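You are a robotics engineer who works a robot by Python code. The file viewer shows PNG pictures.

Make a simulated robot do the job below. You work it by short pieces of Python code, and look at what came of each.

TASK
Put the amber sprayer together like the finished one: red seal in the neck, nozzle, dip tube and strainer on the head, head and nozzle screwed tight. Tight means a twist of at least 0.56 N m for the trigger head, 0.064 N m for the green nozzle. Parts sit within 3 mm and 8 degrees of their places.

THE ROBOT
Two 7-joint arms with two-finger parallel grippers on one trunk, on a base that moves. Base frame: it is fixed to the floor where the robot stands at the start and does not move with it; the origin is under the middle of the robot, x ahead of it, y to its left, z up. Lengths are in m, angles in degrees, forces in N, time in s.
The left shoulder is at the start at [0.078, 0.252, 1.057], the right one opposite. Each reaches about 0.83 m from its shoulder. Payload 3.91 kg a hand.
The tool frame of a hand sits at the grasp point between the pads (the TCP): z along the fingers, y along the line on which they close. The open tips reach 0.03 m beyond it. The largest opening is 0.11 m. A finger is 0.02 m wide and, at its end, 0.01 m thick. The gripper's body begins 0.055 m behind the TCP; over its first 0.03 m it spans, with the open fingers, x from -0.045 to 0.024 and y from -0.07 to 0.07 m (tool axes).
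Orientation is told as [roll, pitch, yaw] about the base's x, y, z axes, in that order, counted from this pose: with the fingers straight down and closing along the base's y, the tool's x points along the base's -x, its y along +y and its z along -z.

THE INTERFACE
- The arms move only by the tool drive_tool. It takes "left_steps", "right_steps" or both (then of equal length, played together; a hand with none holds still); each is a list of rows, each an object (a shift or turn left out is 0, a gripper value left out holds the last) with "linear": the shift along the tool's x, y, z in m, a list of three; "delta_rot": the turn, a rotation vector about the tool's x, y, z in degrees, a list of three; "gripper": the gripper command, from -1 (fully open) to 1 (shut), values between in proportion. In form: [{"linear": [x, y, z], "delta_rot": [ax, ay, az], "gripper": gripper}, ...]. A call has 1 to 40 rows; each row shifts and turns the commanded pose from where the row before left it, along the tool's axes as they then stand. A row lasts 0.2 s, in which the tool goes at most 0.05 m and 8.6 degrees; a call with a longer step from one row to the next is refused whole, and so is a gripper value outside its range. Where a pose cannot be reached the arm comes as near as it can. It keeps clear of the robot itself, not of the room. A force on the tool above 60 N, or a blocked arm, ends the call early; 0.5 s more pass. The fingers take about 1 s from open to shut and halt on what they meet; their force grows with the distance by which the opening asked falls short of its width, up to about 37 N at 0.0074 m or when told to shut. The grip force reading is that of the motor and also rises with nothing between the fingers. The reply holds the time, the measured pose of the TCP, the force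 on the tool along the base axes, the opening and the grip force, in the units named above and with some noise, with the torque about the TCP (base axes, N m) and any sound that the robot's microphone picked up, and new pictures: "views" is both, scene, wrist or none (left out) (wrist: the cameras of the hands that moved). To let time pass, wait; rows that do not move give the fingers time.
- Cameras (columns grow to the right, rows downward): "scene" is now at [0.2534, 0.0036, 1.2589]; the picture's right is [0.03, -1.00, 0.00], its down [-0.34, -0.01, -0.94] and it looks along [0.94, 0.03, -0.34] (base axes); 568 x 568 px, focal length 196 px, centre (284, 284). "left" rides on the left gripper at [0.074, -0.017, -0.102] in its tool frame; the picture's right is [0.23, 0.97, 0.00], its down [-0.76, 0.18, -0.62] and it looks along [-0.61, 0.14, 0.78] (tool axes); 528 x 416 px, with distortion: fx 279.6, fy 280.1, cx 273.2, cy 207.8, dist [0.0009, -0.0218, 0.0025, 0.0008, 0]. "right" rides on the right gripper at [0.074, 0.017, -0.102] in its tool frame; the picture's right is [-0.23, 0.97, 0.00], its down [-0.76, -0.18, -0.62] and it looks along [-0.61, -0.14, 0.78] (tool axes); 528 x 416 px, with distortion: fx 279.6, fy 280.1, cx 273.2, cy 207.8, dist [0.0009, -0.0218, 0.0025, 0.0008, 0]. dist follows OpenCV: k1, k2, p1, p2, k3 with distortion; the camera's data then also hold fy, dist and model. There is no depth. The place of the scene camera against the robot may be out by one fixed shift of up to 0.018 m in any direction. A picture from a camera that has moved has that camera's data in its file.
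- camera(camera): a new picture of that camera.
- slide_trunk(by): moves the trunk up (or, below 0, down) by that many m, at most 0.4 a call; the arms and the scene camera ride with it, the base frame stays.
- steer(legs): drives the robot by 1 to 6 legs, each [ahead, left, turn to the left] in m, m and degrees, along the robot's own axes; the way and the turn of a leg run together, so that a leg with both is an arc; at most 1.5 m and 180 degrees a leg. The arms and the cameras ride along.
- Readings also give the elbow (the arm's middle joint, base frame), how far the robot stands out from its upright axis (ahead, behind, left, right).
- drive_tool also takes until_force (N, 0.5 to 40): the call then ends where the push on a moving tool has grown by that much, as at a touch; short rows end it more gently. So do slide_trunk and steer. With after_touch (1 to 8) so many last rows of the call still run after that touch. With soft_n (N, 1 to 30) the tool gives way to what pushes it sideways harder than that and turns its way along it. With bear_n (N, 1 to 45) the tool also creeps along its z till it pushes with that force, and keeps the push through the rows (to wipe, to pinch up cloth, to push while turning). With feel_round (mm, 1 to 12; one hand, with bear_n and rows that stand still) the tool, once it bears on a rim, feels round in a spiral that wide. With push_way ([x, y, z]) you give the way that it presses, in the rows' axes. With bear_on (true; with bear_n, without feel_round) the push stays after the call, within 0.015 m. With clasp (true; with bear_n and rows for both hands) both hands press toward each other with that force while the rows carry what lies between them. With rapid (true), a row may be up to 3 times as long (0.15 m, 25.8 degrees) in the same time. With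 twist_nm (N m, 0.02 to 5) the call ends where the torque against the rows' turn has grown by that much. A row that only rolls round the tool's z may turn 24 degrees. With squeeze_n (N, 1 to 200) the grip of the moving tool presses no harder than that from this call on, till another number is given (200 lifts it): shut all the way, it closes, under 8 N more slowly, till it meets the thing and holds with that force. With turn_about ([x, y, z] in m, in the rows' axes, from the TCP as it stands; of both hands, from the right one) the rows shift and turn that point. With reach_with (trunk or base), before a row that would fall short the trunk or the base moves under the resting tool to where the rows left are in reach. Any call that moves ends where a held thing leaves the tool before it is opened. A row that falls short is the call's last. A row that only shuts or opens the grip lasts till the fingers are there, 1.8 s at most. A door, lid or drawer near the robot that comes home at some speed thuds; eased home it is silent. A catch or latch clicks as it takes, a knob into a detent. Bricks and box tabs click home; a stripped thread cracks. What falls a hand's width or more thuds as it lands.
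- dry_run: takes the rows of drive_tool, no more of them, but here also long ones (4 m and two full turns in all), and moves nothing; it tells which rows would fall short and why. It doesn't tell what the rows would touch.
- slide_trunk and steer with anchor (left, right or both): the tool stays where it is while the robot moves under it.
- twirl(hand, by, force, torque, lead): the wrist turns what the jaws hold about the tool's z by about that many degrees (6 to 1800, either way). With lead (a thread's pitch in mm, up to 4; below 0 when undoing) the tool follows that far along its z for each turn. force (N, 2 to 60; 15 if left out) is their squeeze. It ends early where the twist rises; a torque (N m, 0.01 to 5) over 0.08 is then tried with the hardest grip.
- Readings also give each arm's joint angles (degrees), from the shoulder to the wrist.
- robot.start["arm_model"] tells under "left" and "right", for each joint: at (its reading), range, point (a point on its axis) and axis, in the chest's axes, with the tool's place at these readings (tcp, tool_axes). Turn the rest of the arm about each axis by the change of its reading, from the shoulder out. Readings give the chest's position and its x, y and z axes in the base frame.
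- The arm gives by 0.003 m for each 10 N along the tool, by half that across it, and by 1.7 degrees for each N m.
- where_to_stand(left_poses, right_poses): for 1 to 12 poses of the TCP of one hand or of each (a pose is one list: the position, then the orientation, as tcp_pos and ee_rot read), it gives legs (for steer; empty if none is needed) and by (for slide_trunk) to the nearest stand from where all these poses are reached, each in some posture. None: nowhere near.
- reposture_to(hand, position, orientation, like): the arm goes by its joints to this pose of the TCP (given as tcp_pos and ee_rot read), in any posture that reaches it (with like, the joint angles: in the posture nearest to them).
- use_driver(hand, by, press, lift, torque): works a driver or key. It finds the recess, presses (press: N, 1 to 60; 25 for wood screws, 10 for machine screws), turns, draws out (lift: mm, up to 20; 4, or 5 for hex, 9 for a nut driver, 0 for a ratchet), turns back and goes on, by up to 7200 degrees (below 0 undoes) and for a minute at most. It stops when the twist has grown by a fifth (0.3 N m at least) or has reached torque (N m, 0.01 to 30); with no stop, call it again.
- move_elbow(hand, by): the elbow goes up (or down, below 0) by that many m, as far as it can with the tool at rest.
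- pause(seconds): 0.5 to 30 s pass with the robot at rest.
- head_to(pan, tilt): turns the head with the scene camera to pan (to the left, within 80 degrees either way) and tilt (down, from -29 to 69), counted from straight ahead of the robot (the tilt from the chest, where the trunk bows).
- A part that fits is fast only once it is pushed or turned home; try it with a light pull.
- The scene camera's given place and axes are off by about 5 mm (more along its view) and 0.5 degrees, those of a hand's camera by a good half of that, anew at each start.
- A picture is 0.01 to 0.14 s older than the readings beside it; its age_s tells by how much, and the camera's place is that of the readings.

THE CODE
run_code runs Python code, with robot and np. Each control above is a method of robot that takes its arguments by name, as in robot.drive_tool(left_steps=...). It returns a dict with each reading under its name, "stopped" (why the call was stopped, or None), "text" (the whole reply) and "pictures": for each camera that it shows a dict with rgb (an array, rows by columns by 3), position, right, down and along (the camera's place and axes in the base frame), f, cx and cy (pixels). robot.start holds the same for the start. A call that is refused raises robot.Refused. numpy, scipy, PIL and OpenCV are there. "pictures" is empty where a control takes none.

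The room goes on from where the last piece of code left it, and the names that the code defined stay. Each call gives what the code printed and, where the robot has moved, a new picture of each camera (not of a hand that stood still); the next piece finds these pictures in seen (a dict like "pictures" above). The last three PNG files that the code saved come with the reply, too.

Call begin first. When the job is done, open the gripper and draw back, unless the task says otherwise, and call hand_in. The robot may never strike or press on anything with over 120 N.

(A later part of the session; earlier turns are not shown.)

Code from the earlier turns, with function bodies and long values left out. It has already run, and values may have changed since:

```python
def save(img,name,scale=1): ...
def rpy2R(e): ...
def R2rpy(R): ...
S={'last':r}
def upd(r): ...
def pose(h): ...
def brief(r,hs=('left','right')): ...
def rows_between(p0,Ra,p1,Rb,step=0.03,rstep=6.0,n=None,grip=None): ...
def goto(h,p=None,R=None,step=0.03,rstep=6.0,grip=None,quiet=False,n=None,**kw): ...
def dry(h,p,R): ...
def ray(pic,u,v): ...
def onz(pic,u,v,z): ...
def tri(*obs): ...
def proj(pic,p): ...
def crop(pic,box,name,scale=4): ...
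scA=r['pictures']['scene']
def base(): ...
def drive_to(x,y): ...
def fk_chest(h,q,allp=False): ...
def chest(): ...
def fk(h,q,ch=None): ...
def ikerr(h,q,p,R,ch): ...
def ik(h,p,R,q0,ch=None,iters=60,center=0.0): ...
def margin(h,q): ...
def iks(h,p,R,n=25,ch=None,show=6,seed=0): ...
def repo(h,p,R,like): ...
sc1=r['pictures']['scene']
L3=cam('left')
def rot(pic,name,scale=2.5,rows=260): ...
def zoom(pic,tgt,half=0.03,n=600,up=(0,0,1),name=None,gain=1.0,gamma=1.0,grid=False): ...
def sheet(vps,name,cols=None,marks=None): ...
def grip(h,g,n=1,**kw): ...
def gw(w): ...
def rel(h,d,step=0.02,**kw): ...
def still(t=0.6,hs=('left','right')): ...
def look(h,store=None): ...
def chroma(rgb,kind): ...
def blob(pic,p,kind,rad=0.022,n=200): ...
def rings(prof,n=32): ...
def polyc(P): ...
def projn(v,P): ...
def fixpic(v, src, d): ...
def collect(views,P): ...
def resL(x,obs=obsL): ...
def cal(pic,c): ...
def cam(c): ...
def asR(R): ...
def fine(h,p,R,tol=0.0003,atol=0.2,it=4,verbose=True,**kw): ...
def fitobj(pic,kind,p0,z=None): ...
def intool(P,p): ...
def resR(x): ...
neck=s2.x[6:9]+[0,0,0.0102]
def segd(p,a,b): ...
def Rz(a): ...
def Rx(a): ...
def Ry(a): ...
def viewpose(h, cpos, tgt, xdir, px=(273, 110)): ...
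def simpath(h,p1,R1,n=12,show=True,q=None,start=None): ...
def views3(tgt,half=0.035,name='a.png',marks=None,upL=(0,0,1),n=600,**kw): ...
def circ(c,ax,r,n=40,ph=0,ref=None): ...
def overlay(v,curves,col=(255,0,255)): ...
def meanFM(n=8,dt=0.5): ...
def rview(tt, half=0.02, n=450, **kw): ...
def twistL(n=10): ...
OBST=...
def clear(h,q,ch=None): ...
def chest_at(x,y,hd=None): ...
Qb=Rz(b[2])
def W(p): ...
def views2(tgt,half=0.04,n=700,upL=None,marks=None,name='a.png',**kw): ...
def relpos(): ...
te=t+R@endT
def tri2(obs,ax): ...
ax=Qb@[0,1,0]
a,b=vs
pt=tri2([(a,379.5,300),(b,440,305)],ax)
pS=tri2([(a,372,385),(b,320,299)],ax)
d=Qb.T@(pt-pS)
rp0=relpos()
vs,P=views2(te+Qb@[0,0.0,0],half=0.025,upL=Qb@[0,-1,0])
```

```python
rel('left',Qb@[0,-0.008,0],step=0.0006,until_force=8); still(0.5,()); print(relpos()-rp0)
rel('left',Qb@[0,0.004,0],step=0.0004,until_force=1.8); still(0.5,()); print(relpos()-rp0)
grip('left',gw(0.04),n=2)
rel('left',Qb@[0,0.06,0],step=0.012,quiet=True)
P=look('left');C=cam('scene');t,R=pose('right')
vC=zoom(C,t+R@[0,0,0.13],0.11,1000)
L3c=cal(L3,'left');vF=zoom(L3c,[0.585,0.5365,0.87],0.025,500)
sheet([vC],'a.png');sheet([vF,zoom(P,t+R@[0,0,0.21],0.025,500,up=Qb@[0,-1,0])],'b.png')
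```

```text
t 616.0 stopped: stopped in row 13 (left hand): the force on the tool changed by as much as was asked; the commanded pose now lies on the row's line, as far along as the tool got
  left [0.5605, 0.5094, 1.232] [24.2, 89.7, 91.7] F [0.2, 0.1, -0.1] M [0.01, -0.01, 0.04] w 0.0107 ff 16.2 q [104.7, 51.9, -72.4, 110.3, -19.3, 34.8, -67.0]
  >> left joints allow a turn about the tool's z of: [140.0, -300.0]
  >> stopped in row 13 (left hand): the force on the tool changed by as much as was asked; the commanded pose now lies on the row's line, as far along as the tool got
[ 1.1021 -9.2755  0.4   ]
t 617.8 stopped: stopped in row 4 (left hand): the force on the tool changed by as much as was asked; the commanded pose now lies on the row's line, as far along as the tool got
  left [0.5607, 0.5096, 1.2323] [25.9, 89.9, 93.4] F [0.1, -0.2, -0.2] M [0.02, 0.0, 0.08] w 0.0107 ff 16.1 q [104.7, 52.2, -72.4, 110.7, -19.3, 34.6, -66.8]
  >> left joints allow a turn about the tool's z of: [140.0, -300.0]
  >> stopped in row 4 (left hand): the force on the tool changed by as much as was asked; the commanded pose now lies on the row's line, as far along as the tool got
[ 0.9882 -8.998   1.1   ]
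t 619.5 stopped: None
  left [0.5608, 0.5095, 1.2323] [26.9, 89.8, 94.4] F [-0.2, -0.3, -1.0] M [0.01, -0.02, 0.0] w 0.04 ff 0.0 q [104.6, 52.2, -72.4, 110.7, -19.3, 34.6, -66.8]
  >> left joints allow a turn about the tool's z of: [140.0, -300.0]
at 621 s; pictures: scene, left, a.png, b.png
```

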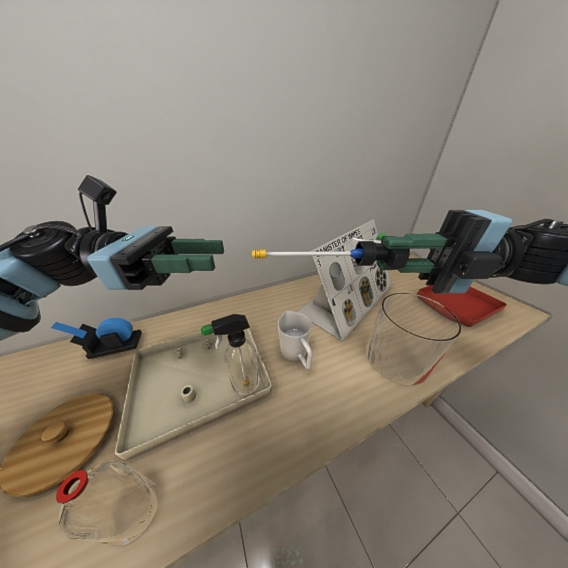

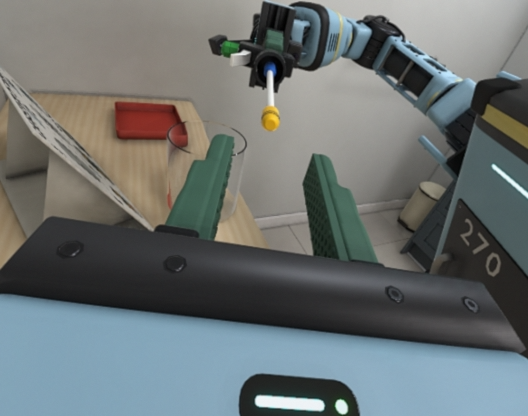

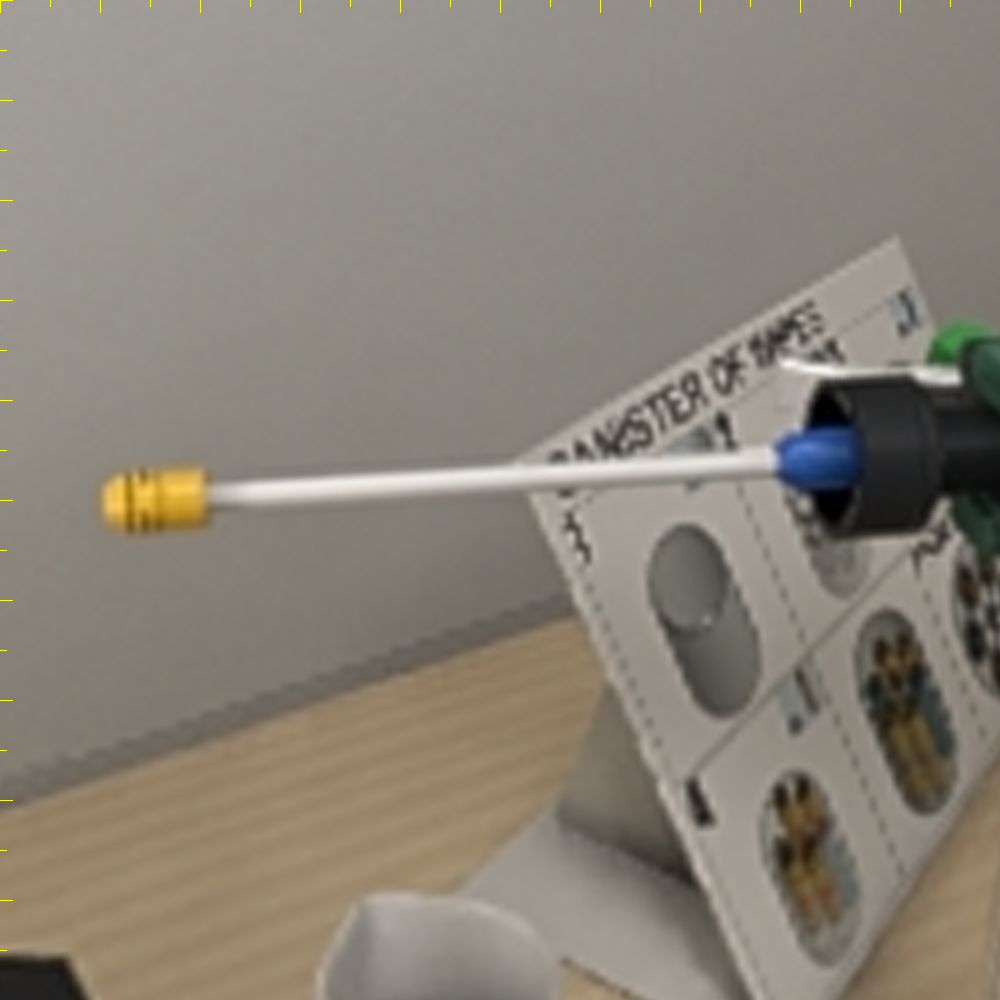

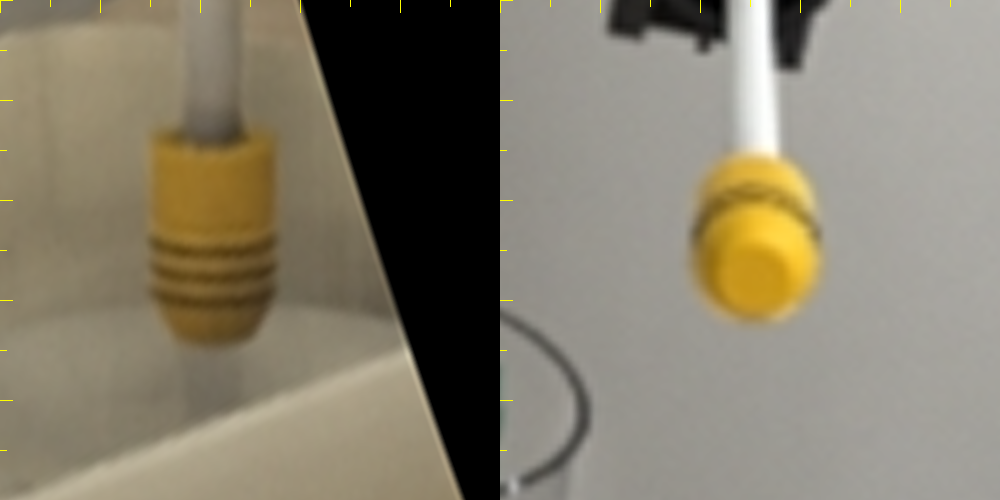

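```python
r=upd(robot.steer(legs=[[0,0,-base()[2]]])); print(base(),r['stopped'])
r=upd(robot.steer(legs=[drive_to(-0.30,base()[1])])); print(base(),r['stopped'])
r=upd(robot.steer(legs=[drive_to(-0.30,0.80)])); print(base(),r['stopped'])
r=upd(robot.slide_trunk(by=0.06)); brief(r); print(r['chest position'],r['trunk travel left (down, up)'])
ch=chest_at(-0.07,0.80,0)
for z in(1.29,1.077): iks('right',[0.449,0.759,z],[0,0,35],ch=ch,n=10,show=2)
iks('left',[0.405,0.873,1.045],[0,-52,-70],ch=ch,n=10,show=3);iks('left',[0.446,0.765,0.918],[0,-63,-65],ch=ch,n=10,show=3);
```

```text
[0.1068 0.6175 0.1   ] None
[-0.3014  0.6201  0.6   ] None
[-0.3038  0.7966  0.6   ] None
t 629.4 stopped: None
  left [0.1589, 0.9316, 1.2884] [73.7, 89.7, 163.9] F [-0.7, -0.4, 0.6] M [0.02, 0.0, 0.02] w 0.04 ff 0.0 q [71.4, 46.6, -41.9, 100.5, -38.9, 54.6, -54.2]
  right [0.1609, 0.6363, 1.2877] [-90.6, -0.3, -179.5] F [0.5, 1.1, -0.5] M [-0.04, 0.01, -0.02] w 0.0229 ff 36.8 q [90.3, 58.9, -70.2, 99.3, -12.3, 51.8, 15.1]
[-0.3065, 0.7962, 1.2524] [-0.502, 0.012]
  m9 [ 124.    6.  -88.   57.  -72.  106. -162.] elbow [0.25 0.54 1.39]
  m19 [ 106.   13.  -96.   75.  -84.   87. -153.] elbow [0.28 0.5  1.28]
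  m34 [ 67.  43. -63. 110.  80. -50. -14.] elbow [0.17 1.26 1.12]
  m11 [  51.   34.  -41.  110. -108.   66.  161.] elbow [0.15 1.22 1.05]
  m4 [ 127.   31. -143.  110. -134.   -7. -127.] elbow [0.22 1.21 1.36]
  m30 [  39.   11.  -39.   86. -120.   47.  142.] elbow [0.12 1.1  0.97]
  m27 [  90.   21. -120.   86.  116.    8.  -32.] elbow [0.26 1.15 1.18]
  m24 [  81.   25. -105.   86. -140.    4. -146.] elbow [0.24 1.16 1.14]
at 629 s; pictures: scene, right, left
```

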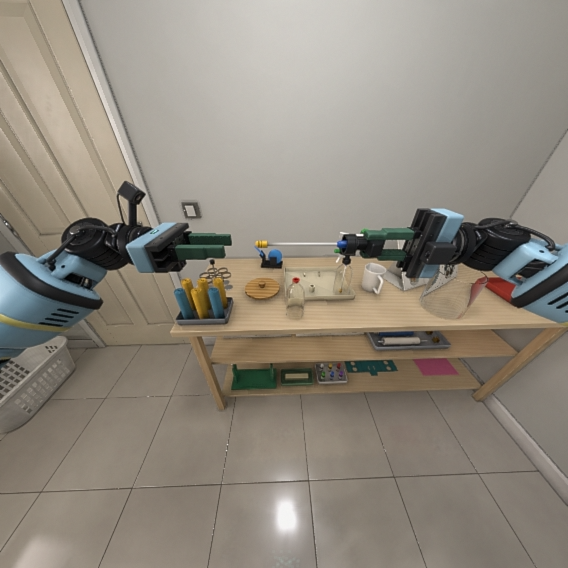

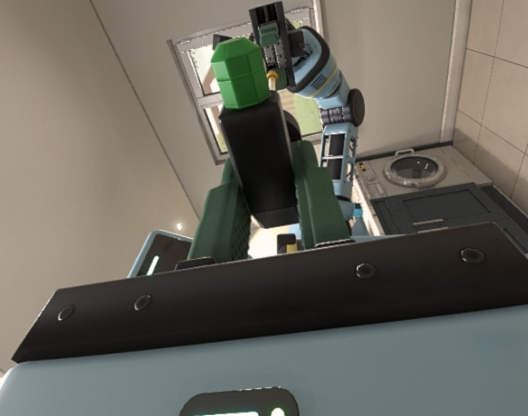

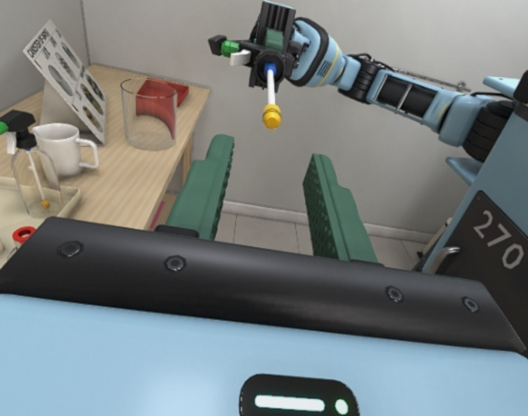

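```python
goto('left',[0.16,1.05,1.27],None,quiet=True)
print(dry('right',[0.21,0.62,1.29],[0,0,180]))
goto('right',[0.21,0.62,1.29],[0,0,180])
goto('right',[0.21,0.62,1.29],[0,0,-80],rstep=8,quiet=True)
goto('right',[0.21,0.62,1.29],[0,0,30],rstep=8)
repo('left',[0.15,0.93,1.12],[0,-52,-65],[67,43,-63,110,80,-50,-14]); print(S['last']['left_elbow'],S['last']['right_elbow'])
```

```text
every row is in reach
t 634.6 stopped: None
  right [0.2093, 0.6204, 1.2897] [0.7, 0.1, -179.8] F [0.1, -0.3, -1.0] M [0.04, -0.01, 0.0] w 0.0229 ff 37.1 q [131.4, 26.7, -101.0, 72.6, -65.0, 101.9, 46.0]
  >> right joints allow a turn about the tool's z of: [140.0, -220.0]
t 641.0 stopped: None
  right [0.2095, 0.62, 1.2893] [0.3, 0.2, 30.2] F [0.1, -0.1, -0.7] M [0.03, 0.01, 0.0] w 0.0229 ff 37.2 q [126.0, 27.3, -91.5, 72.1, -70.5, 106.7, -162.2]
  >> right joints allow a turn about the tool's z of: [350.0, -10.0]
t 644.9 stopped: None
  left [0.1486, 0.9304, 1.119] [-0.4, -51.9, -64.7] F [0.0, -0.6, 0.4] M [0.0, 0.0, 0.0] w 0.04 ff 0.1 q [71.0, 53.4, -56.4, 118.9, 85.9, -54.6, -7.8]
[-0.0946, 1.3048, 1.1545] [-0.007, 0.4226, 1.3822]
at 645 s; pictures: scene, right, left
```

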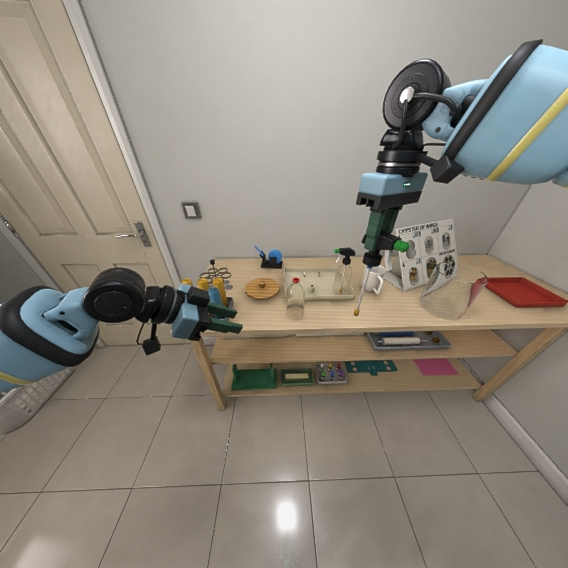

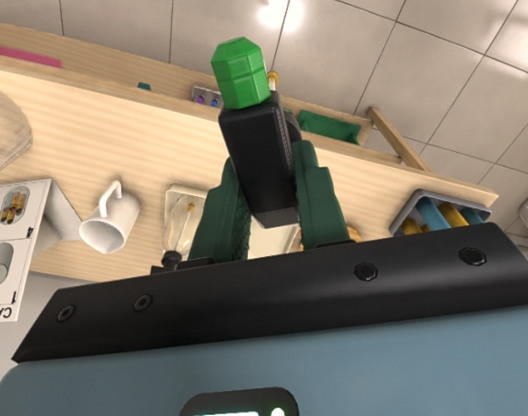

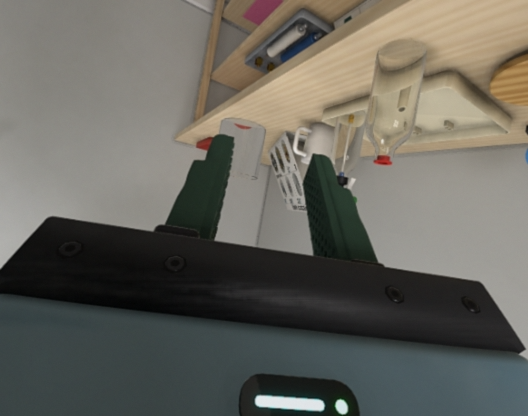

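```python
r=upd(robot.steer(legs=[drive_to(-0.07,0.80)])); print(base(),r['stopped'])
r=upd(robot.head_to(pan=-3,tilt=45)); print(r['head pan, tilt'])
C=cam('scene')
print('rolls',[np.round(onz(cam('scene'),u,v,1.02),3) for u,v in((1,1),)])
grip('left',-1,n=0)
print(clear('left',simpath('left',[0.40,0.875,1.055],[0,-52,-68])))
goto('left',[0.40,0.875,1.055],[0,-52,-68],step=0.015)
tipT=np.array([0.001,0,0.218])
goto('right',[neck[0],neck[1],neck[2]+0.218+0.025],[0,0,30],step=0.02)
def views3(tgt,half=0.035,name='a.png',marks=None,n=600,**kw):
    P=look('left');Q=cam('right');Q['tcp']=pose('right');C=cam('scene')
    vs=[zoom(P,tgt,half,n,**kw),zoom(Q,tgt,half,n,up=(1,0,0),**kw),zoom(C,tgt,half,n,**kw)]
    sheet(vs,name,marks=marks); return vs,P,Q
vs,P,Q=views3(neck+[0,0,0.015],marks=[neck,pose('right')[0]+pose('right')[1]@tipT])
```

```text
[-0.071   0.8008  0.5   ] None
[-3.0, 45.0]
rolls [array([-2.203, -0.937,  1.02 ])]
t 649.3 stopped: None
  left [0.3803, 0.9336, 1.1196] [-0.2, -51.9, -64.7] F [-0.6, 0.0, -0.5] M [0.0, 0.01, -0.02] w 0.11 ff 0.0 q [71.0, 53.4, -56.4, 118.8, 85.9, -54.5, -7.8]
  >> left joints allow a turn about the tool's z of: [160.0, -180.0]
left sim [ 68.  43. -62. 111.  78. -50. -11.] err 0.0 elbow [0.166 1.261 1.12 ] lowest 1.12 wrist [0.344 1.014 1.172]
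{'rolls': 0.113}
t 651.0 stopped: None
  left [0.3994, 0.8749, 1.0557] [0.1, -52.1, -67.9] F [-0.1, 0.3, 0.6] M [-0.02, 0.0, -0.01] w 0.11 ff 0.0 q [67.2, 42.6, -61.8, 110.9, 77.6, -50.7, -10.6]
  >> left joints allow a turn about the tool's z of: [160.0, -210.0]
t 652.9 stopped: None
  right [0.4495, 0.7589, 1.2696] [-0.1, -0.3, 30.2] F [-0.6, -0.3, -0.2] M [-0.01, -0.02, -0.01] w 0.0229 ff 37.0 q [123.0, 8.2, -90.4, 59.9, -71.8, 103.4, -155.6]
  >> right joints allow a turn about the tool's z of: [350.0, -10.0]
at 653 s; pictures: scene, right, left, a.png
```

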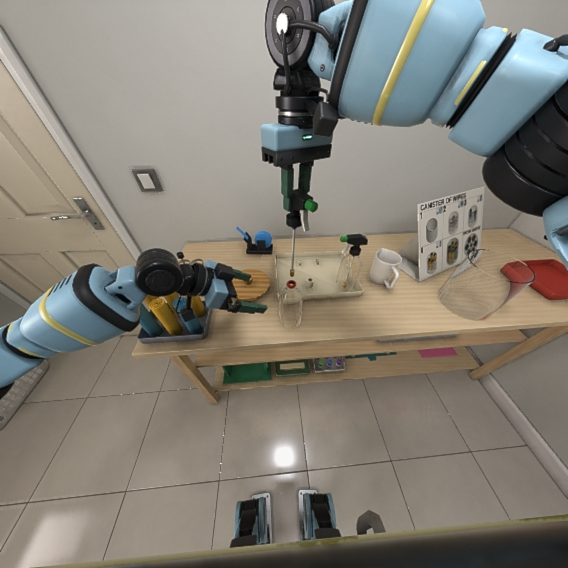

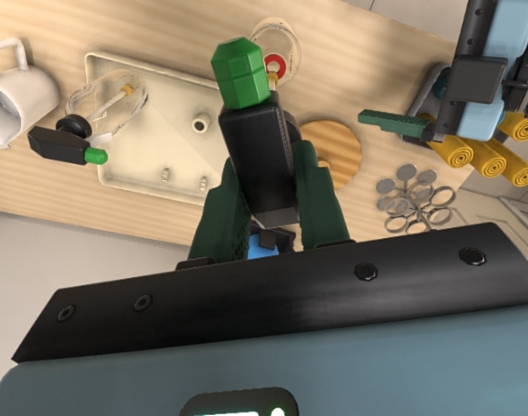

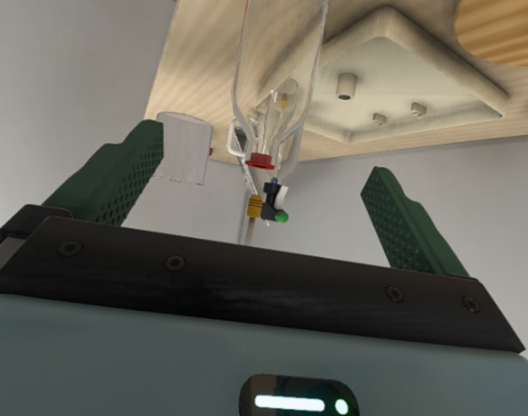

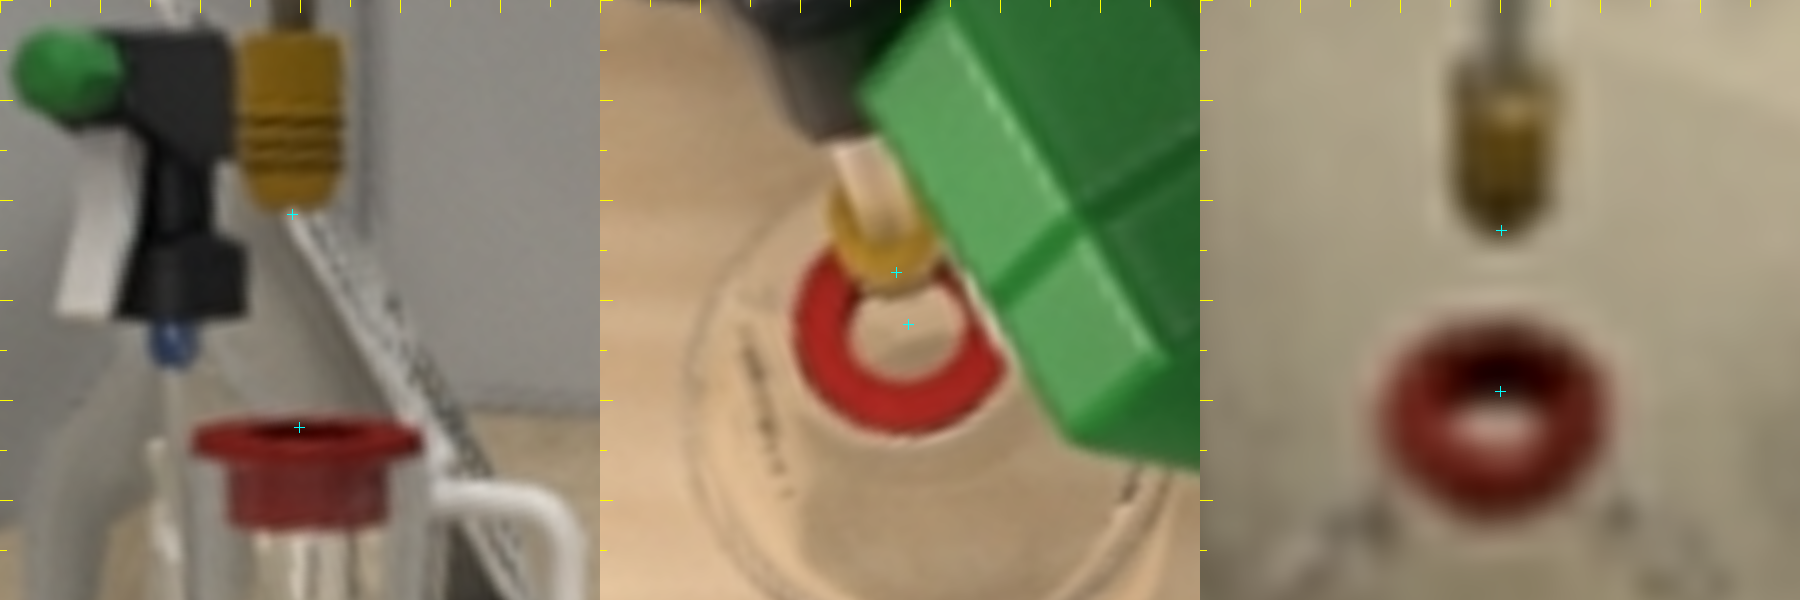

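```python
a,b,c=vs;ax=[0,0,1]
pS=tri2([(a,292,150),(c,302,190)],ax);pN=tri2([(a,307,440),(c,294,415)],ax);d=pN-pS;print(d*1000)
rel('right',[d[0],d[1],-0.02],step=0.005)
vs,P,Q=views3(neck+[0,0,0.005],half=0.025)
```

```text
[-2.5279  1.1797  0.    ]
t 654.6 stopped: None
  right [0.4466, 0.7603, 1.249] [0.0, -0.2, 30.2] F [-0.4, 1.2, -0.2] M [-0.03, 0.0, 0.01] w 0.0229 ff 37.2 q [121.3, 9.3, -90.7, 63.3, -72.5, 101.4, -153.8]
  >> right joints allow a turn about the tool's z of: [340.0, -20.0]
at 655 s; pictures: scene, right, a.png
```

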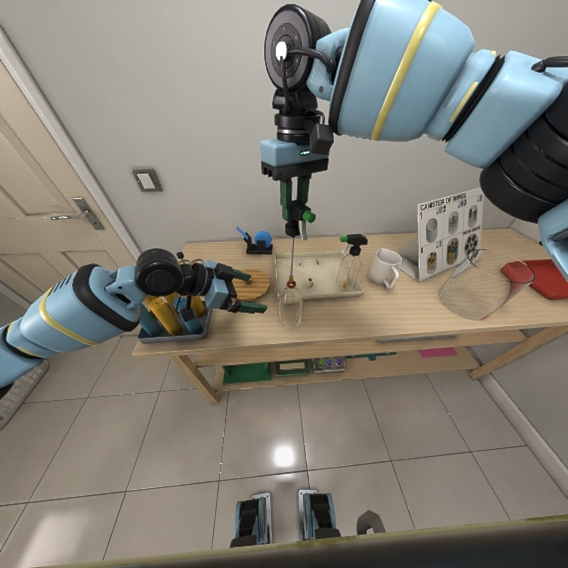

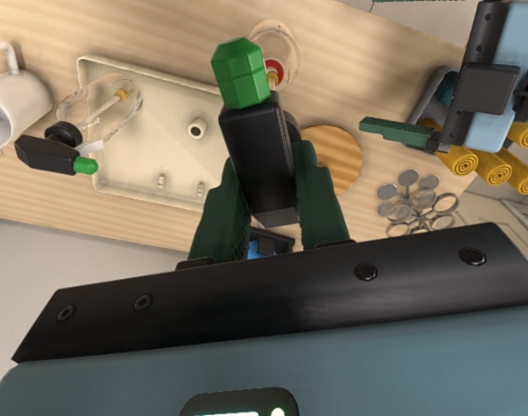

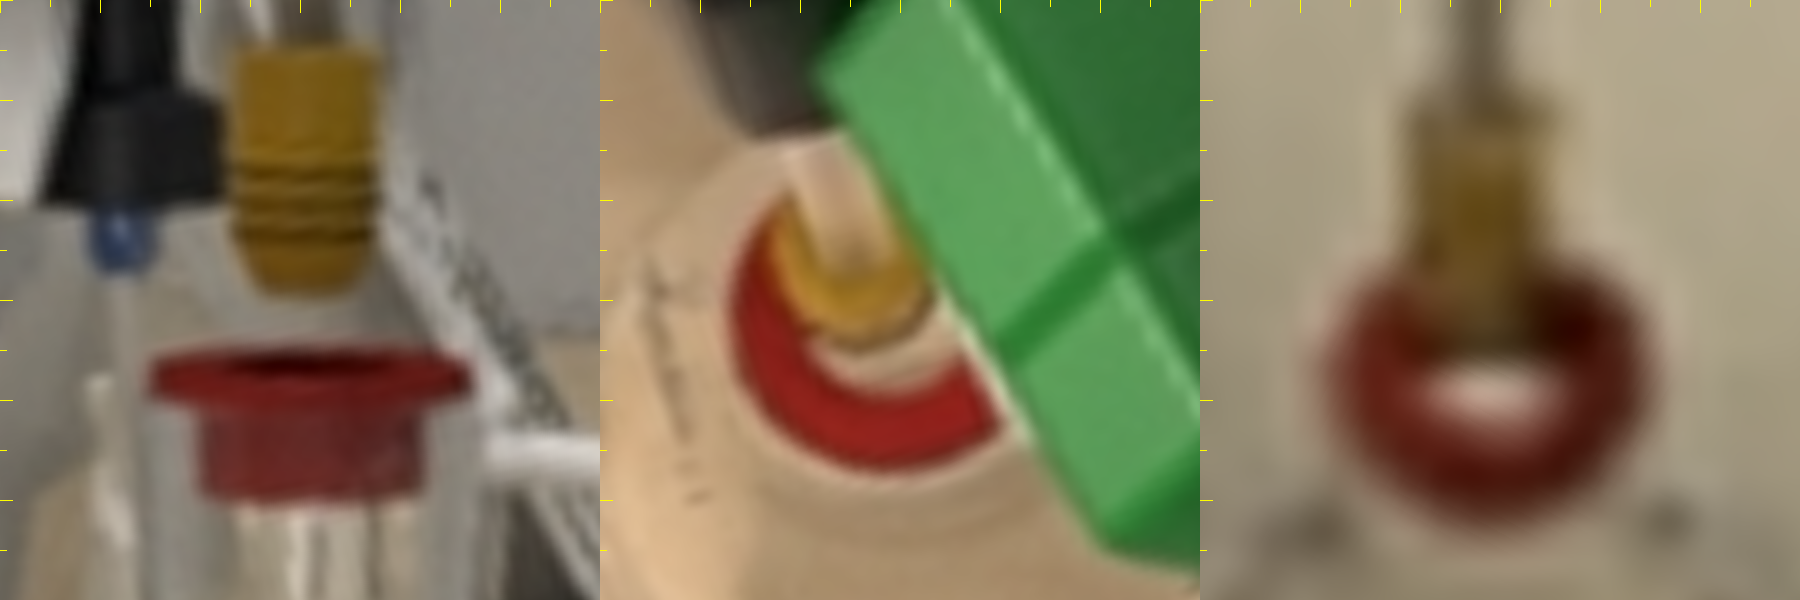

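```python
rel('right',[-0.0002,-0.001,-0.003],quiet=True)
r=rel('right',[0,0,-0.04],step=0.002,until_force=2)
vs,P,Q=views3(neck+[0,0,-0.005],half=0.035)
```

```text
t 660.1 stopped: None
  right [0.4474, 0.7584, 1.2059] [0.0, -0.3, 30.2] F [0.7, -0.1, -0.1] M [0.01, -0.05, 0.01] w 0.0229 ff 37.0 q [117.8, 11.3, -93.0, 68.3, -73.9, 96.7, -151.9]
  >> right joints allow a turn about the tool's z of: [340.0, -20.0]
at 661 s; pictures: scene, right, a.png
```

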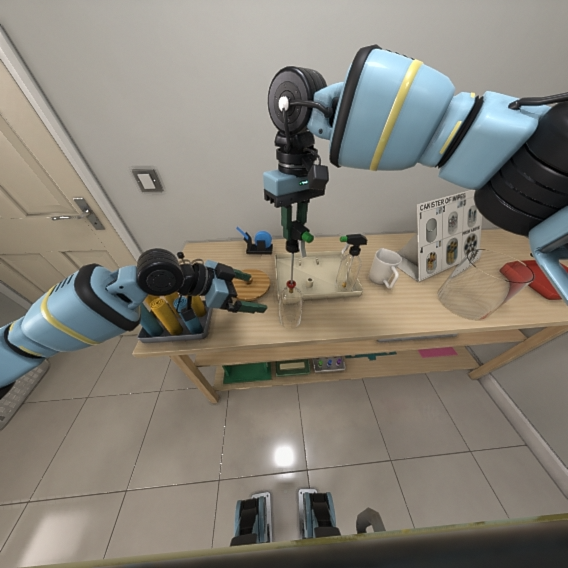

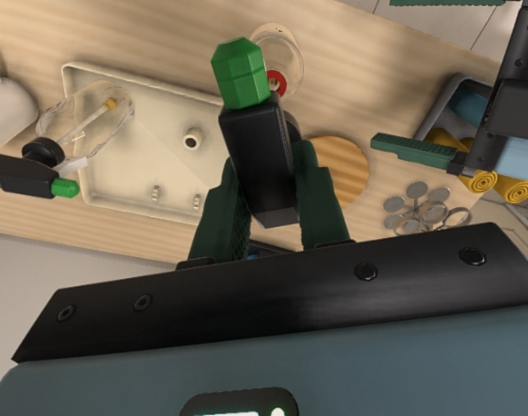

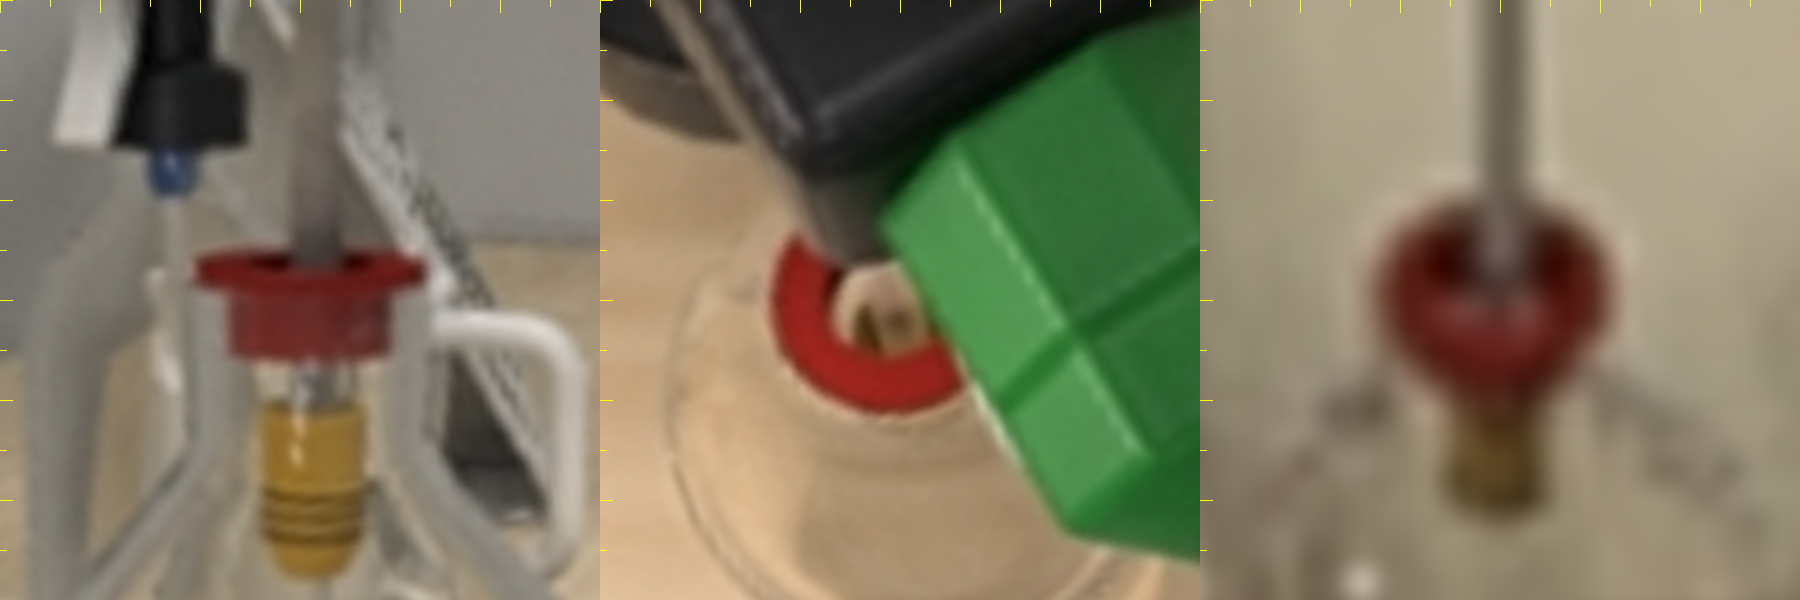

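```python
r=rel('right',[0,0.0003,-0.096],step=0.004,until_force=2.5)
vs,P,Q=views3(neck+[0,0,0.01],half=0.03)
```

```text
t 666.0 stopped: None
  right [0.4462, 0.7601, 1.1117] [0.0, -0.3, 30.2] F [-0.1, -1.1, -1.1] M [-0.02, 0.0, 0.02] w 0.0229 ff 36.5 q [110.6, 13.1, -97.8, 74.3, -78.7, 87.6, -149.2]
  >> right joints allow a turn about the tool's z of: [340.0, -20.0]
at 667 s; pictures: scene, right, a.png
```

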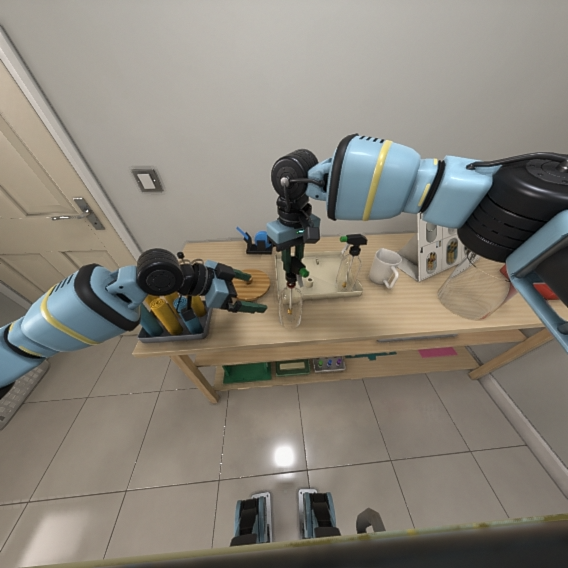

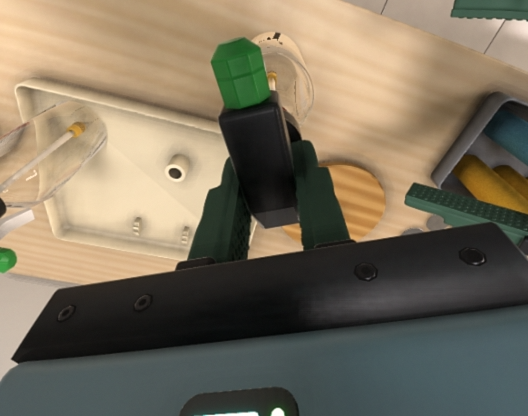

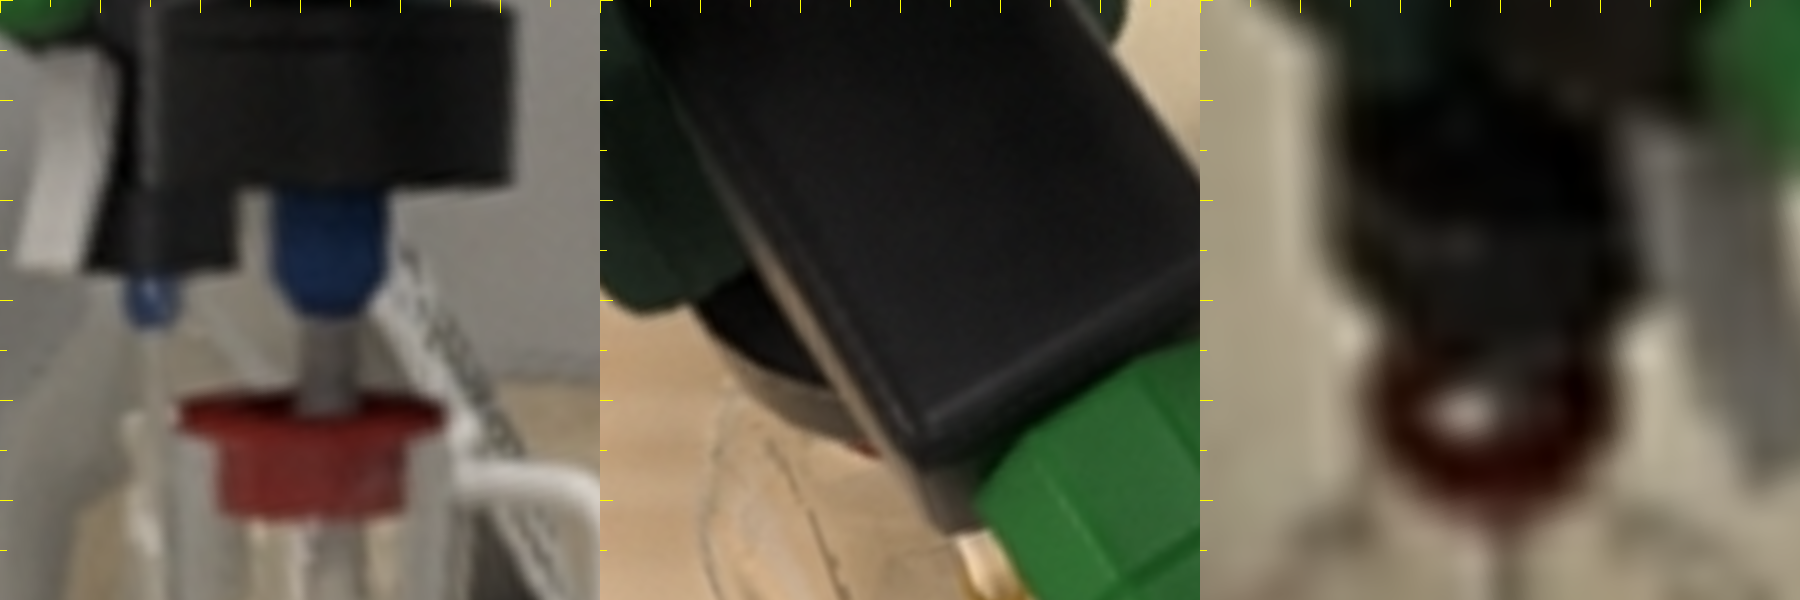

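```python
a,b,c=vs
pS=tri2([(a,330,280),(c,303,380)],ax);pN=tri2([(a,312,420),(c,291,410)],ax);d=pN-pS;print(d*1000)
rel('right',[d[0],d[1],-0.006],step=0.003)
vs,P,Q=views3(neck+[0,0,0.005],half=0.03,gamma=0.7)
```

```text
[1.4535 1.0853 0.    ]
t 667.6 stopped: None
  right [0.448, 0.7602, 1.107] [0.0, -0.3, 30.2] F [-0.1, -0.6, -0.5] M [0.01, 0.0, 0.0] w 0.0229 ff 37.3 q [110.1, 12.9, -98.0, 74.0, -79.1, 87.1, -149.3]
  >> right joints allow a turn about the tool's z of: [340.0, -20.0]
at 668 s; pictures: scene, right, a.png
```

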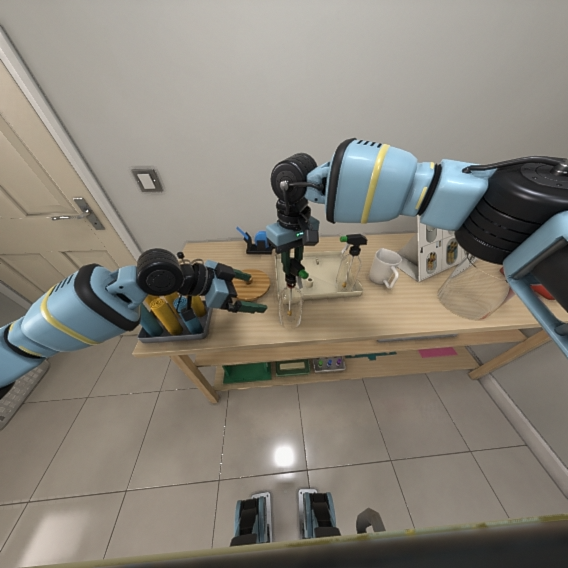

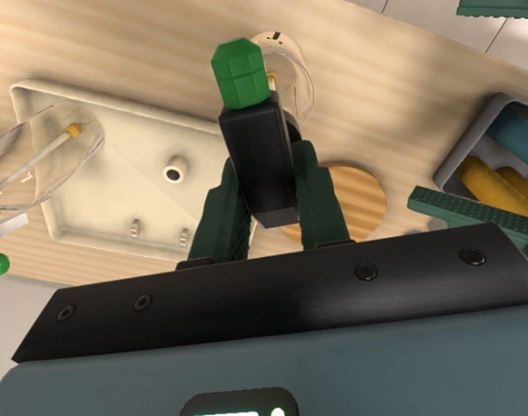

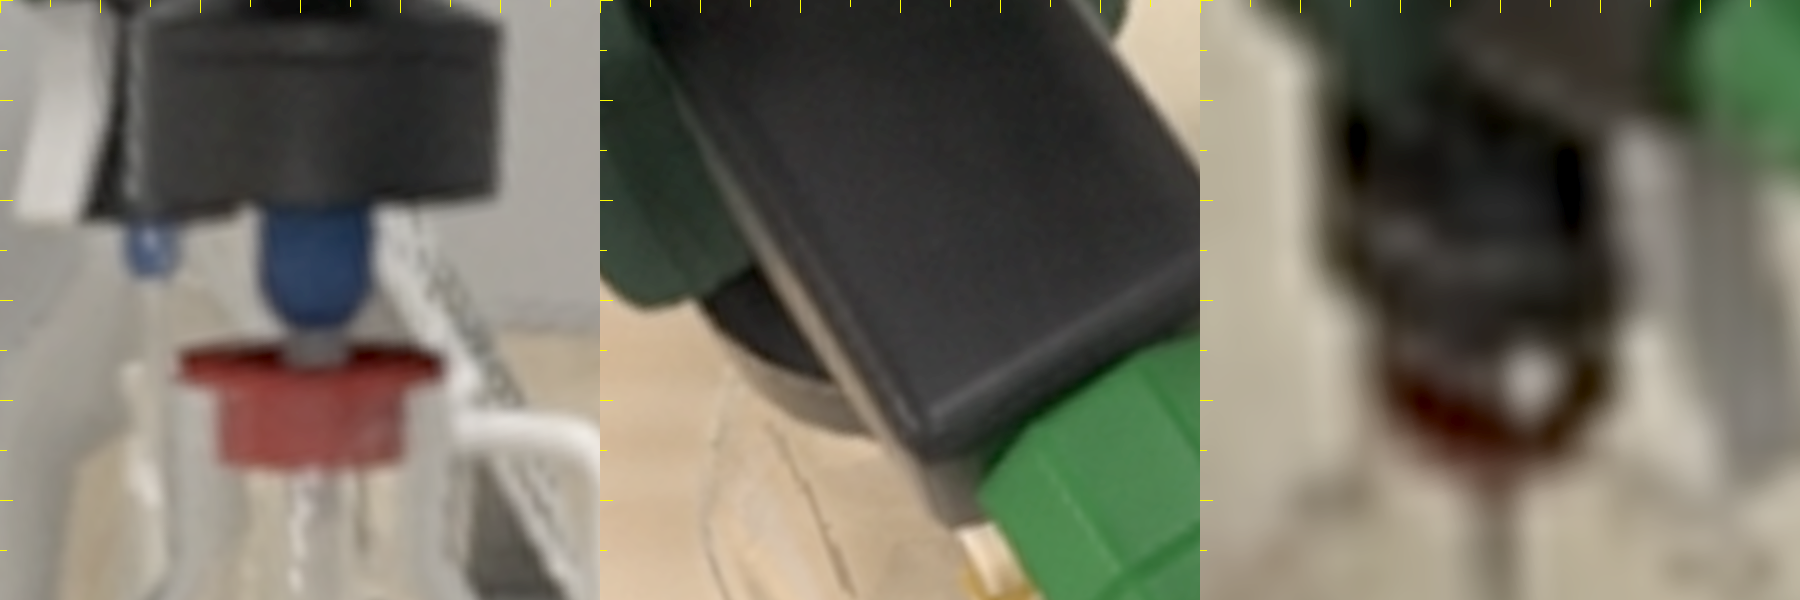

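```python
r=rel('right',[0.0003,0,-0.034],step=0.001,until_force=3)
vs,P,Q=views3(neck+[0,0,0.0],half=0.035,gamma=0.7); meanFM(3);
```

```text
t 673.9 stopped: stopped in row 27 (right hand): the force on the tool changed by as much as was asked; the commanded pose now lies on the row's line, as far along as the tool got
  right [0.4473, 0.7601, 1.0829] [0.0, -0.3, 30.2] F [0.7, 0.5, 0.0] M [0.04, -0.01, -0.01] w 0.0229 ff 37.4 q [108.0, 12.9, -98.8, 74.2, -80.6, 85.2, -149.0]
  >> right joints allow a turn about the tool's z of: [340.0, -20.0]
  >> stopped in row 27 (right hand): the force on the tool changed by as much as was asked; the commanded pose now lies on the row's line, as far along as the tool got
L F [-0.1  0.3 -0.2] M [ 0.017 -0.007 -0.013]  R F [0.1 0.7 0.4] M [0.017 0.013 0.013] sd M 0.02
at 676 s; pictures: scene, right, a.png
```

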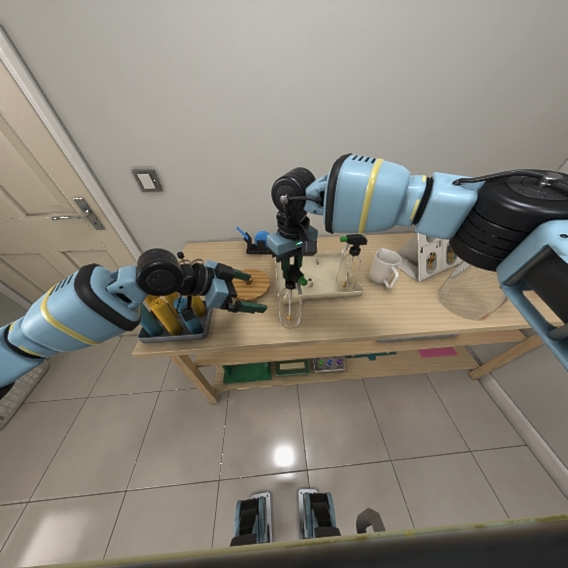

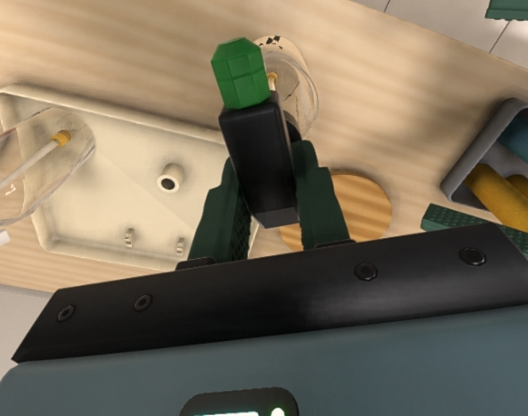

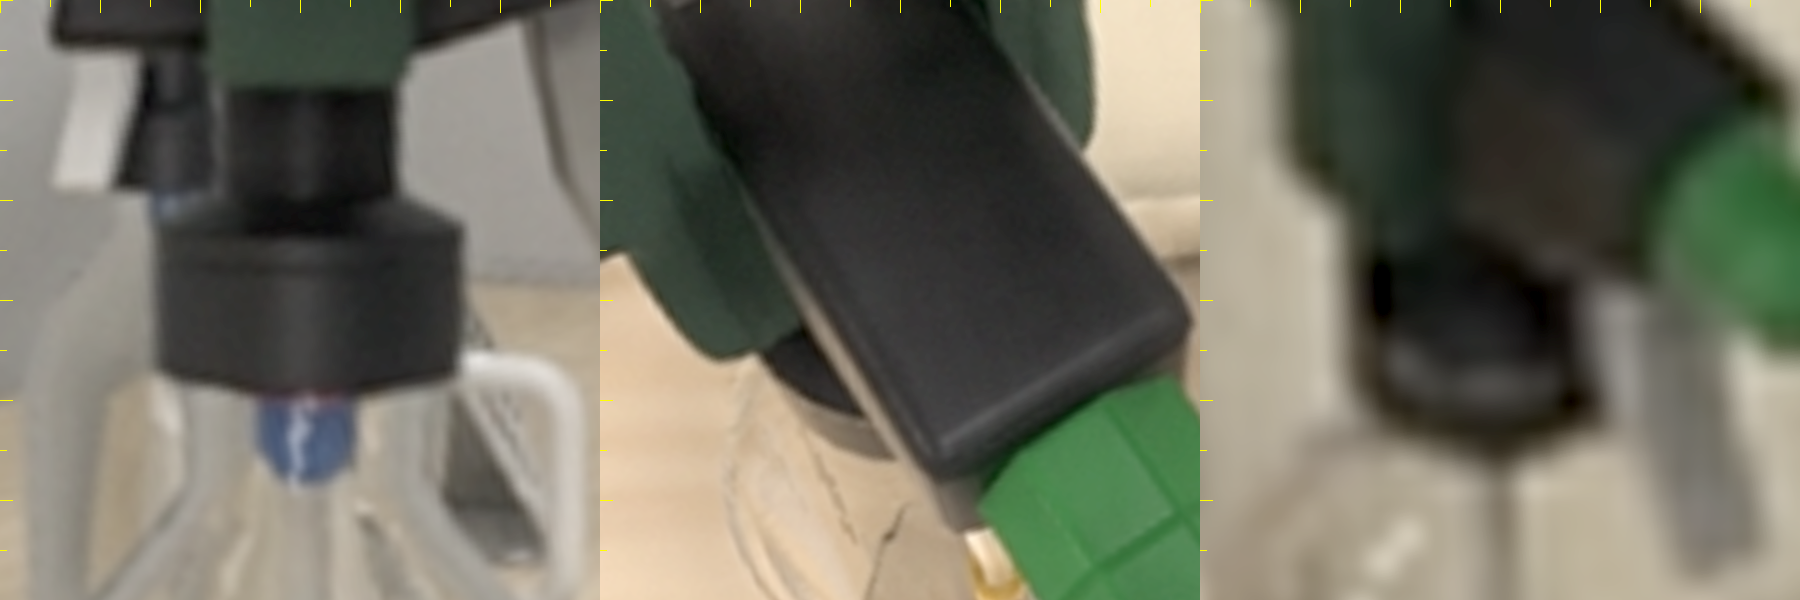

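```python
r1=tri((sc1,62,339),(scA,165,144));r2=tri((sc1,87,313),(scA,187,130));r3=tri((sc1,29,341),(scA,142,137));print(r1,r2,r3)
OBST['rolls']=r1[0]+[0,-0.022,0];OBST['rolls1']=r1[0]+[-0.022,0,0];OBST['rolls2']=r2[0]+[0,-0.022,0];OBST['rolls3']=r3[0]+[-0.022,0,0]
Rg=rpy2R([0,-63,-55]);hz=np.r_[Rg[:2,2]/np.linalg.norm(Rg[:2,2]),0]
bax=np.array([0.4478,0.7595,0.92]);pg=bax-0.006*hz;pre=pg-0.075*Rg[:,2]
q=simpath('left',pre,Rg);print(clear('left',q));q=simpath('left',pg,Rg,q=q,start=(pre,Rg));print(clear('left',q))
print(dry('left',pre,Rg))
```

```text
(array([0.4072, 1.0619, 1.0056]), [0.001393572465414262, 0.0013935724654144017]) (array([0.4711, 1.0595, 1.0085]), [1.4912908241534185e-05, 1.4912908241467388e-05]) (array([0.4004, 1.1171, 1.0097]), [0.0018853799434225386, 0.0018853799434225232])
left sim [ 48.  32. -61. 105.  42. -33.   7.] err 0.0 elbow [0.13  1.209 1.027] lowest 1.027 wrist [0.309 0.958 1.04 ]
{'bottle': 0.085, 'rolls': 0.083, 'rolls1': 0.076, 'rolls3': 0.085}
left sim [ 51.  21. -65.  89.  43. -29.   3.] err 0.0 elbow [0.159 1.147 1.018] lowest 1.018 wrist [0.347 0.903 1.006]
{'bottle': 0.05, 'rolls': 0.069, 'rolls1': 0.059, 'rolls3': 0.087}
every row is in reach
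at 676 s; pictures: scene
```

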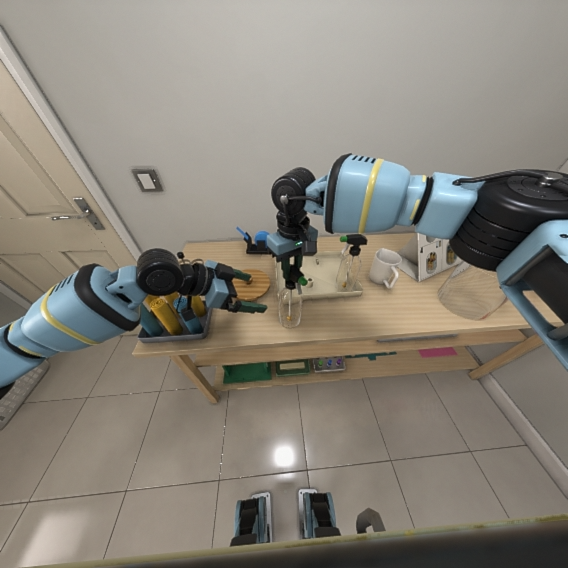

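```python
goto('left',pre,Rg,step=0.015); print(clear('left',S['last']['left_joint angles']))
goto('left',pg,Rg,step=0.006,until_force=2.5)
P=look('left');t,R=P['tcp']
v=zoom(P,[bax[0],bax[1],0.90],0.07,700)
sheet([overlay(v,[circ([t[0]+0.006*hz[0],t[1]+0.006*hz[1],z],[0,0,1],0.036) for z in(0.87,0.90,0.93)])],'a.png')
```

```text
t 677.9 stopped: None
  left [0.4073, 0.8193, 0.9549] [-0.4, -62.9, -54.5] F [-0.5, 0.2, 0.3] M [-0.01, 0.0, 0.0] w 0.11 ff 0.1 q [47.8, 32.1, -60.7, 105.3, 42.6, -33.7, 6.4]
  >> left joints allow a turn about the tool's z of: [320.0, -170.0]
{'bottle': 0.085, 'rolls': 0.083, 'rolls1': 0.076, 'rolls3': 0.085}
t 681.4 stopped: None
  left [0.4437, 0.7639, 0.9174] [0.4, -63.2, -55.3] F [0.2, 0.1, 0.3] M [0.0, -0.05, 0.01] w 0.11 ff 0.0 q [50.6, 20.6, -64.1, 88.9, 42.5, -28.6, 2.2]
  >> left joints allow a turn about the tool's z of: [330.0, -140.0]
at 682 s; pictures: scene, left, a.png
```

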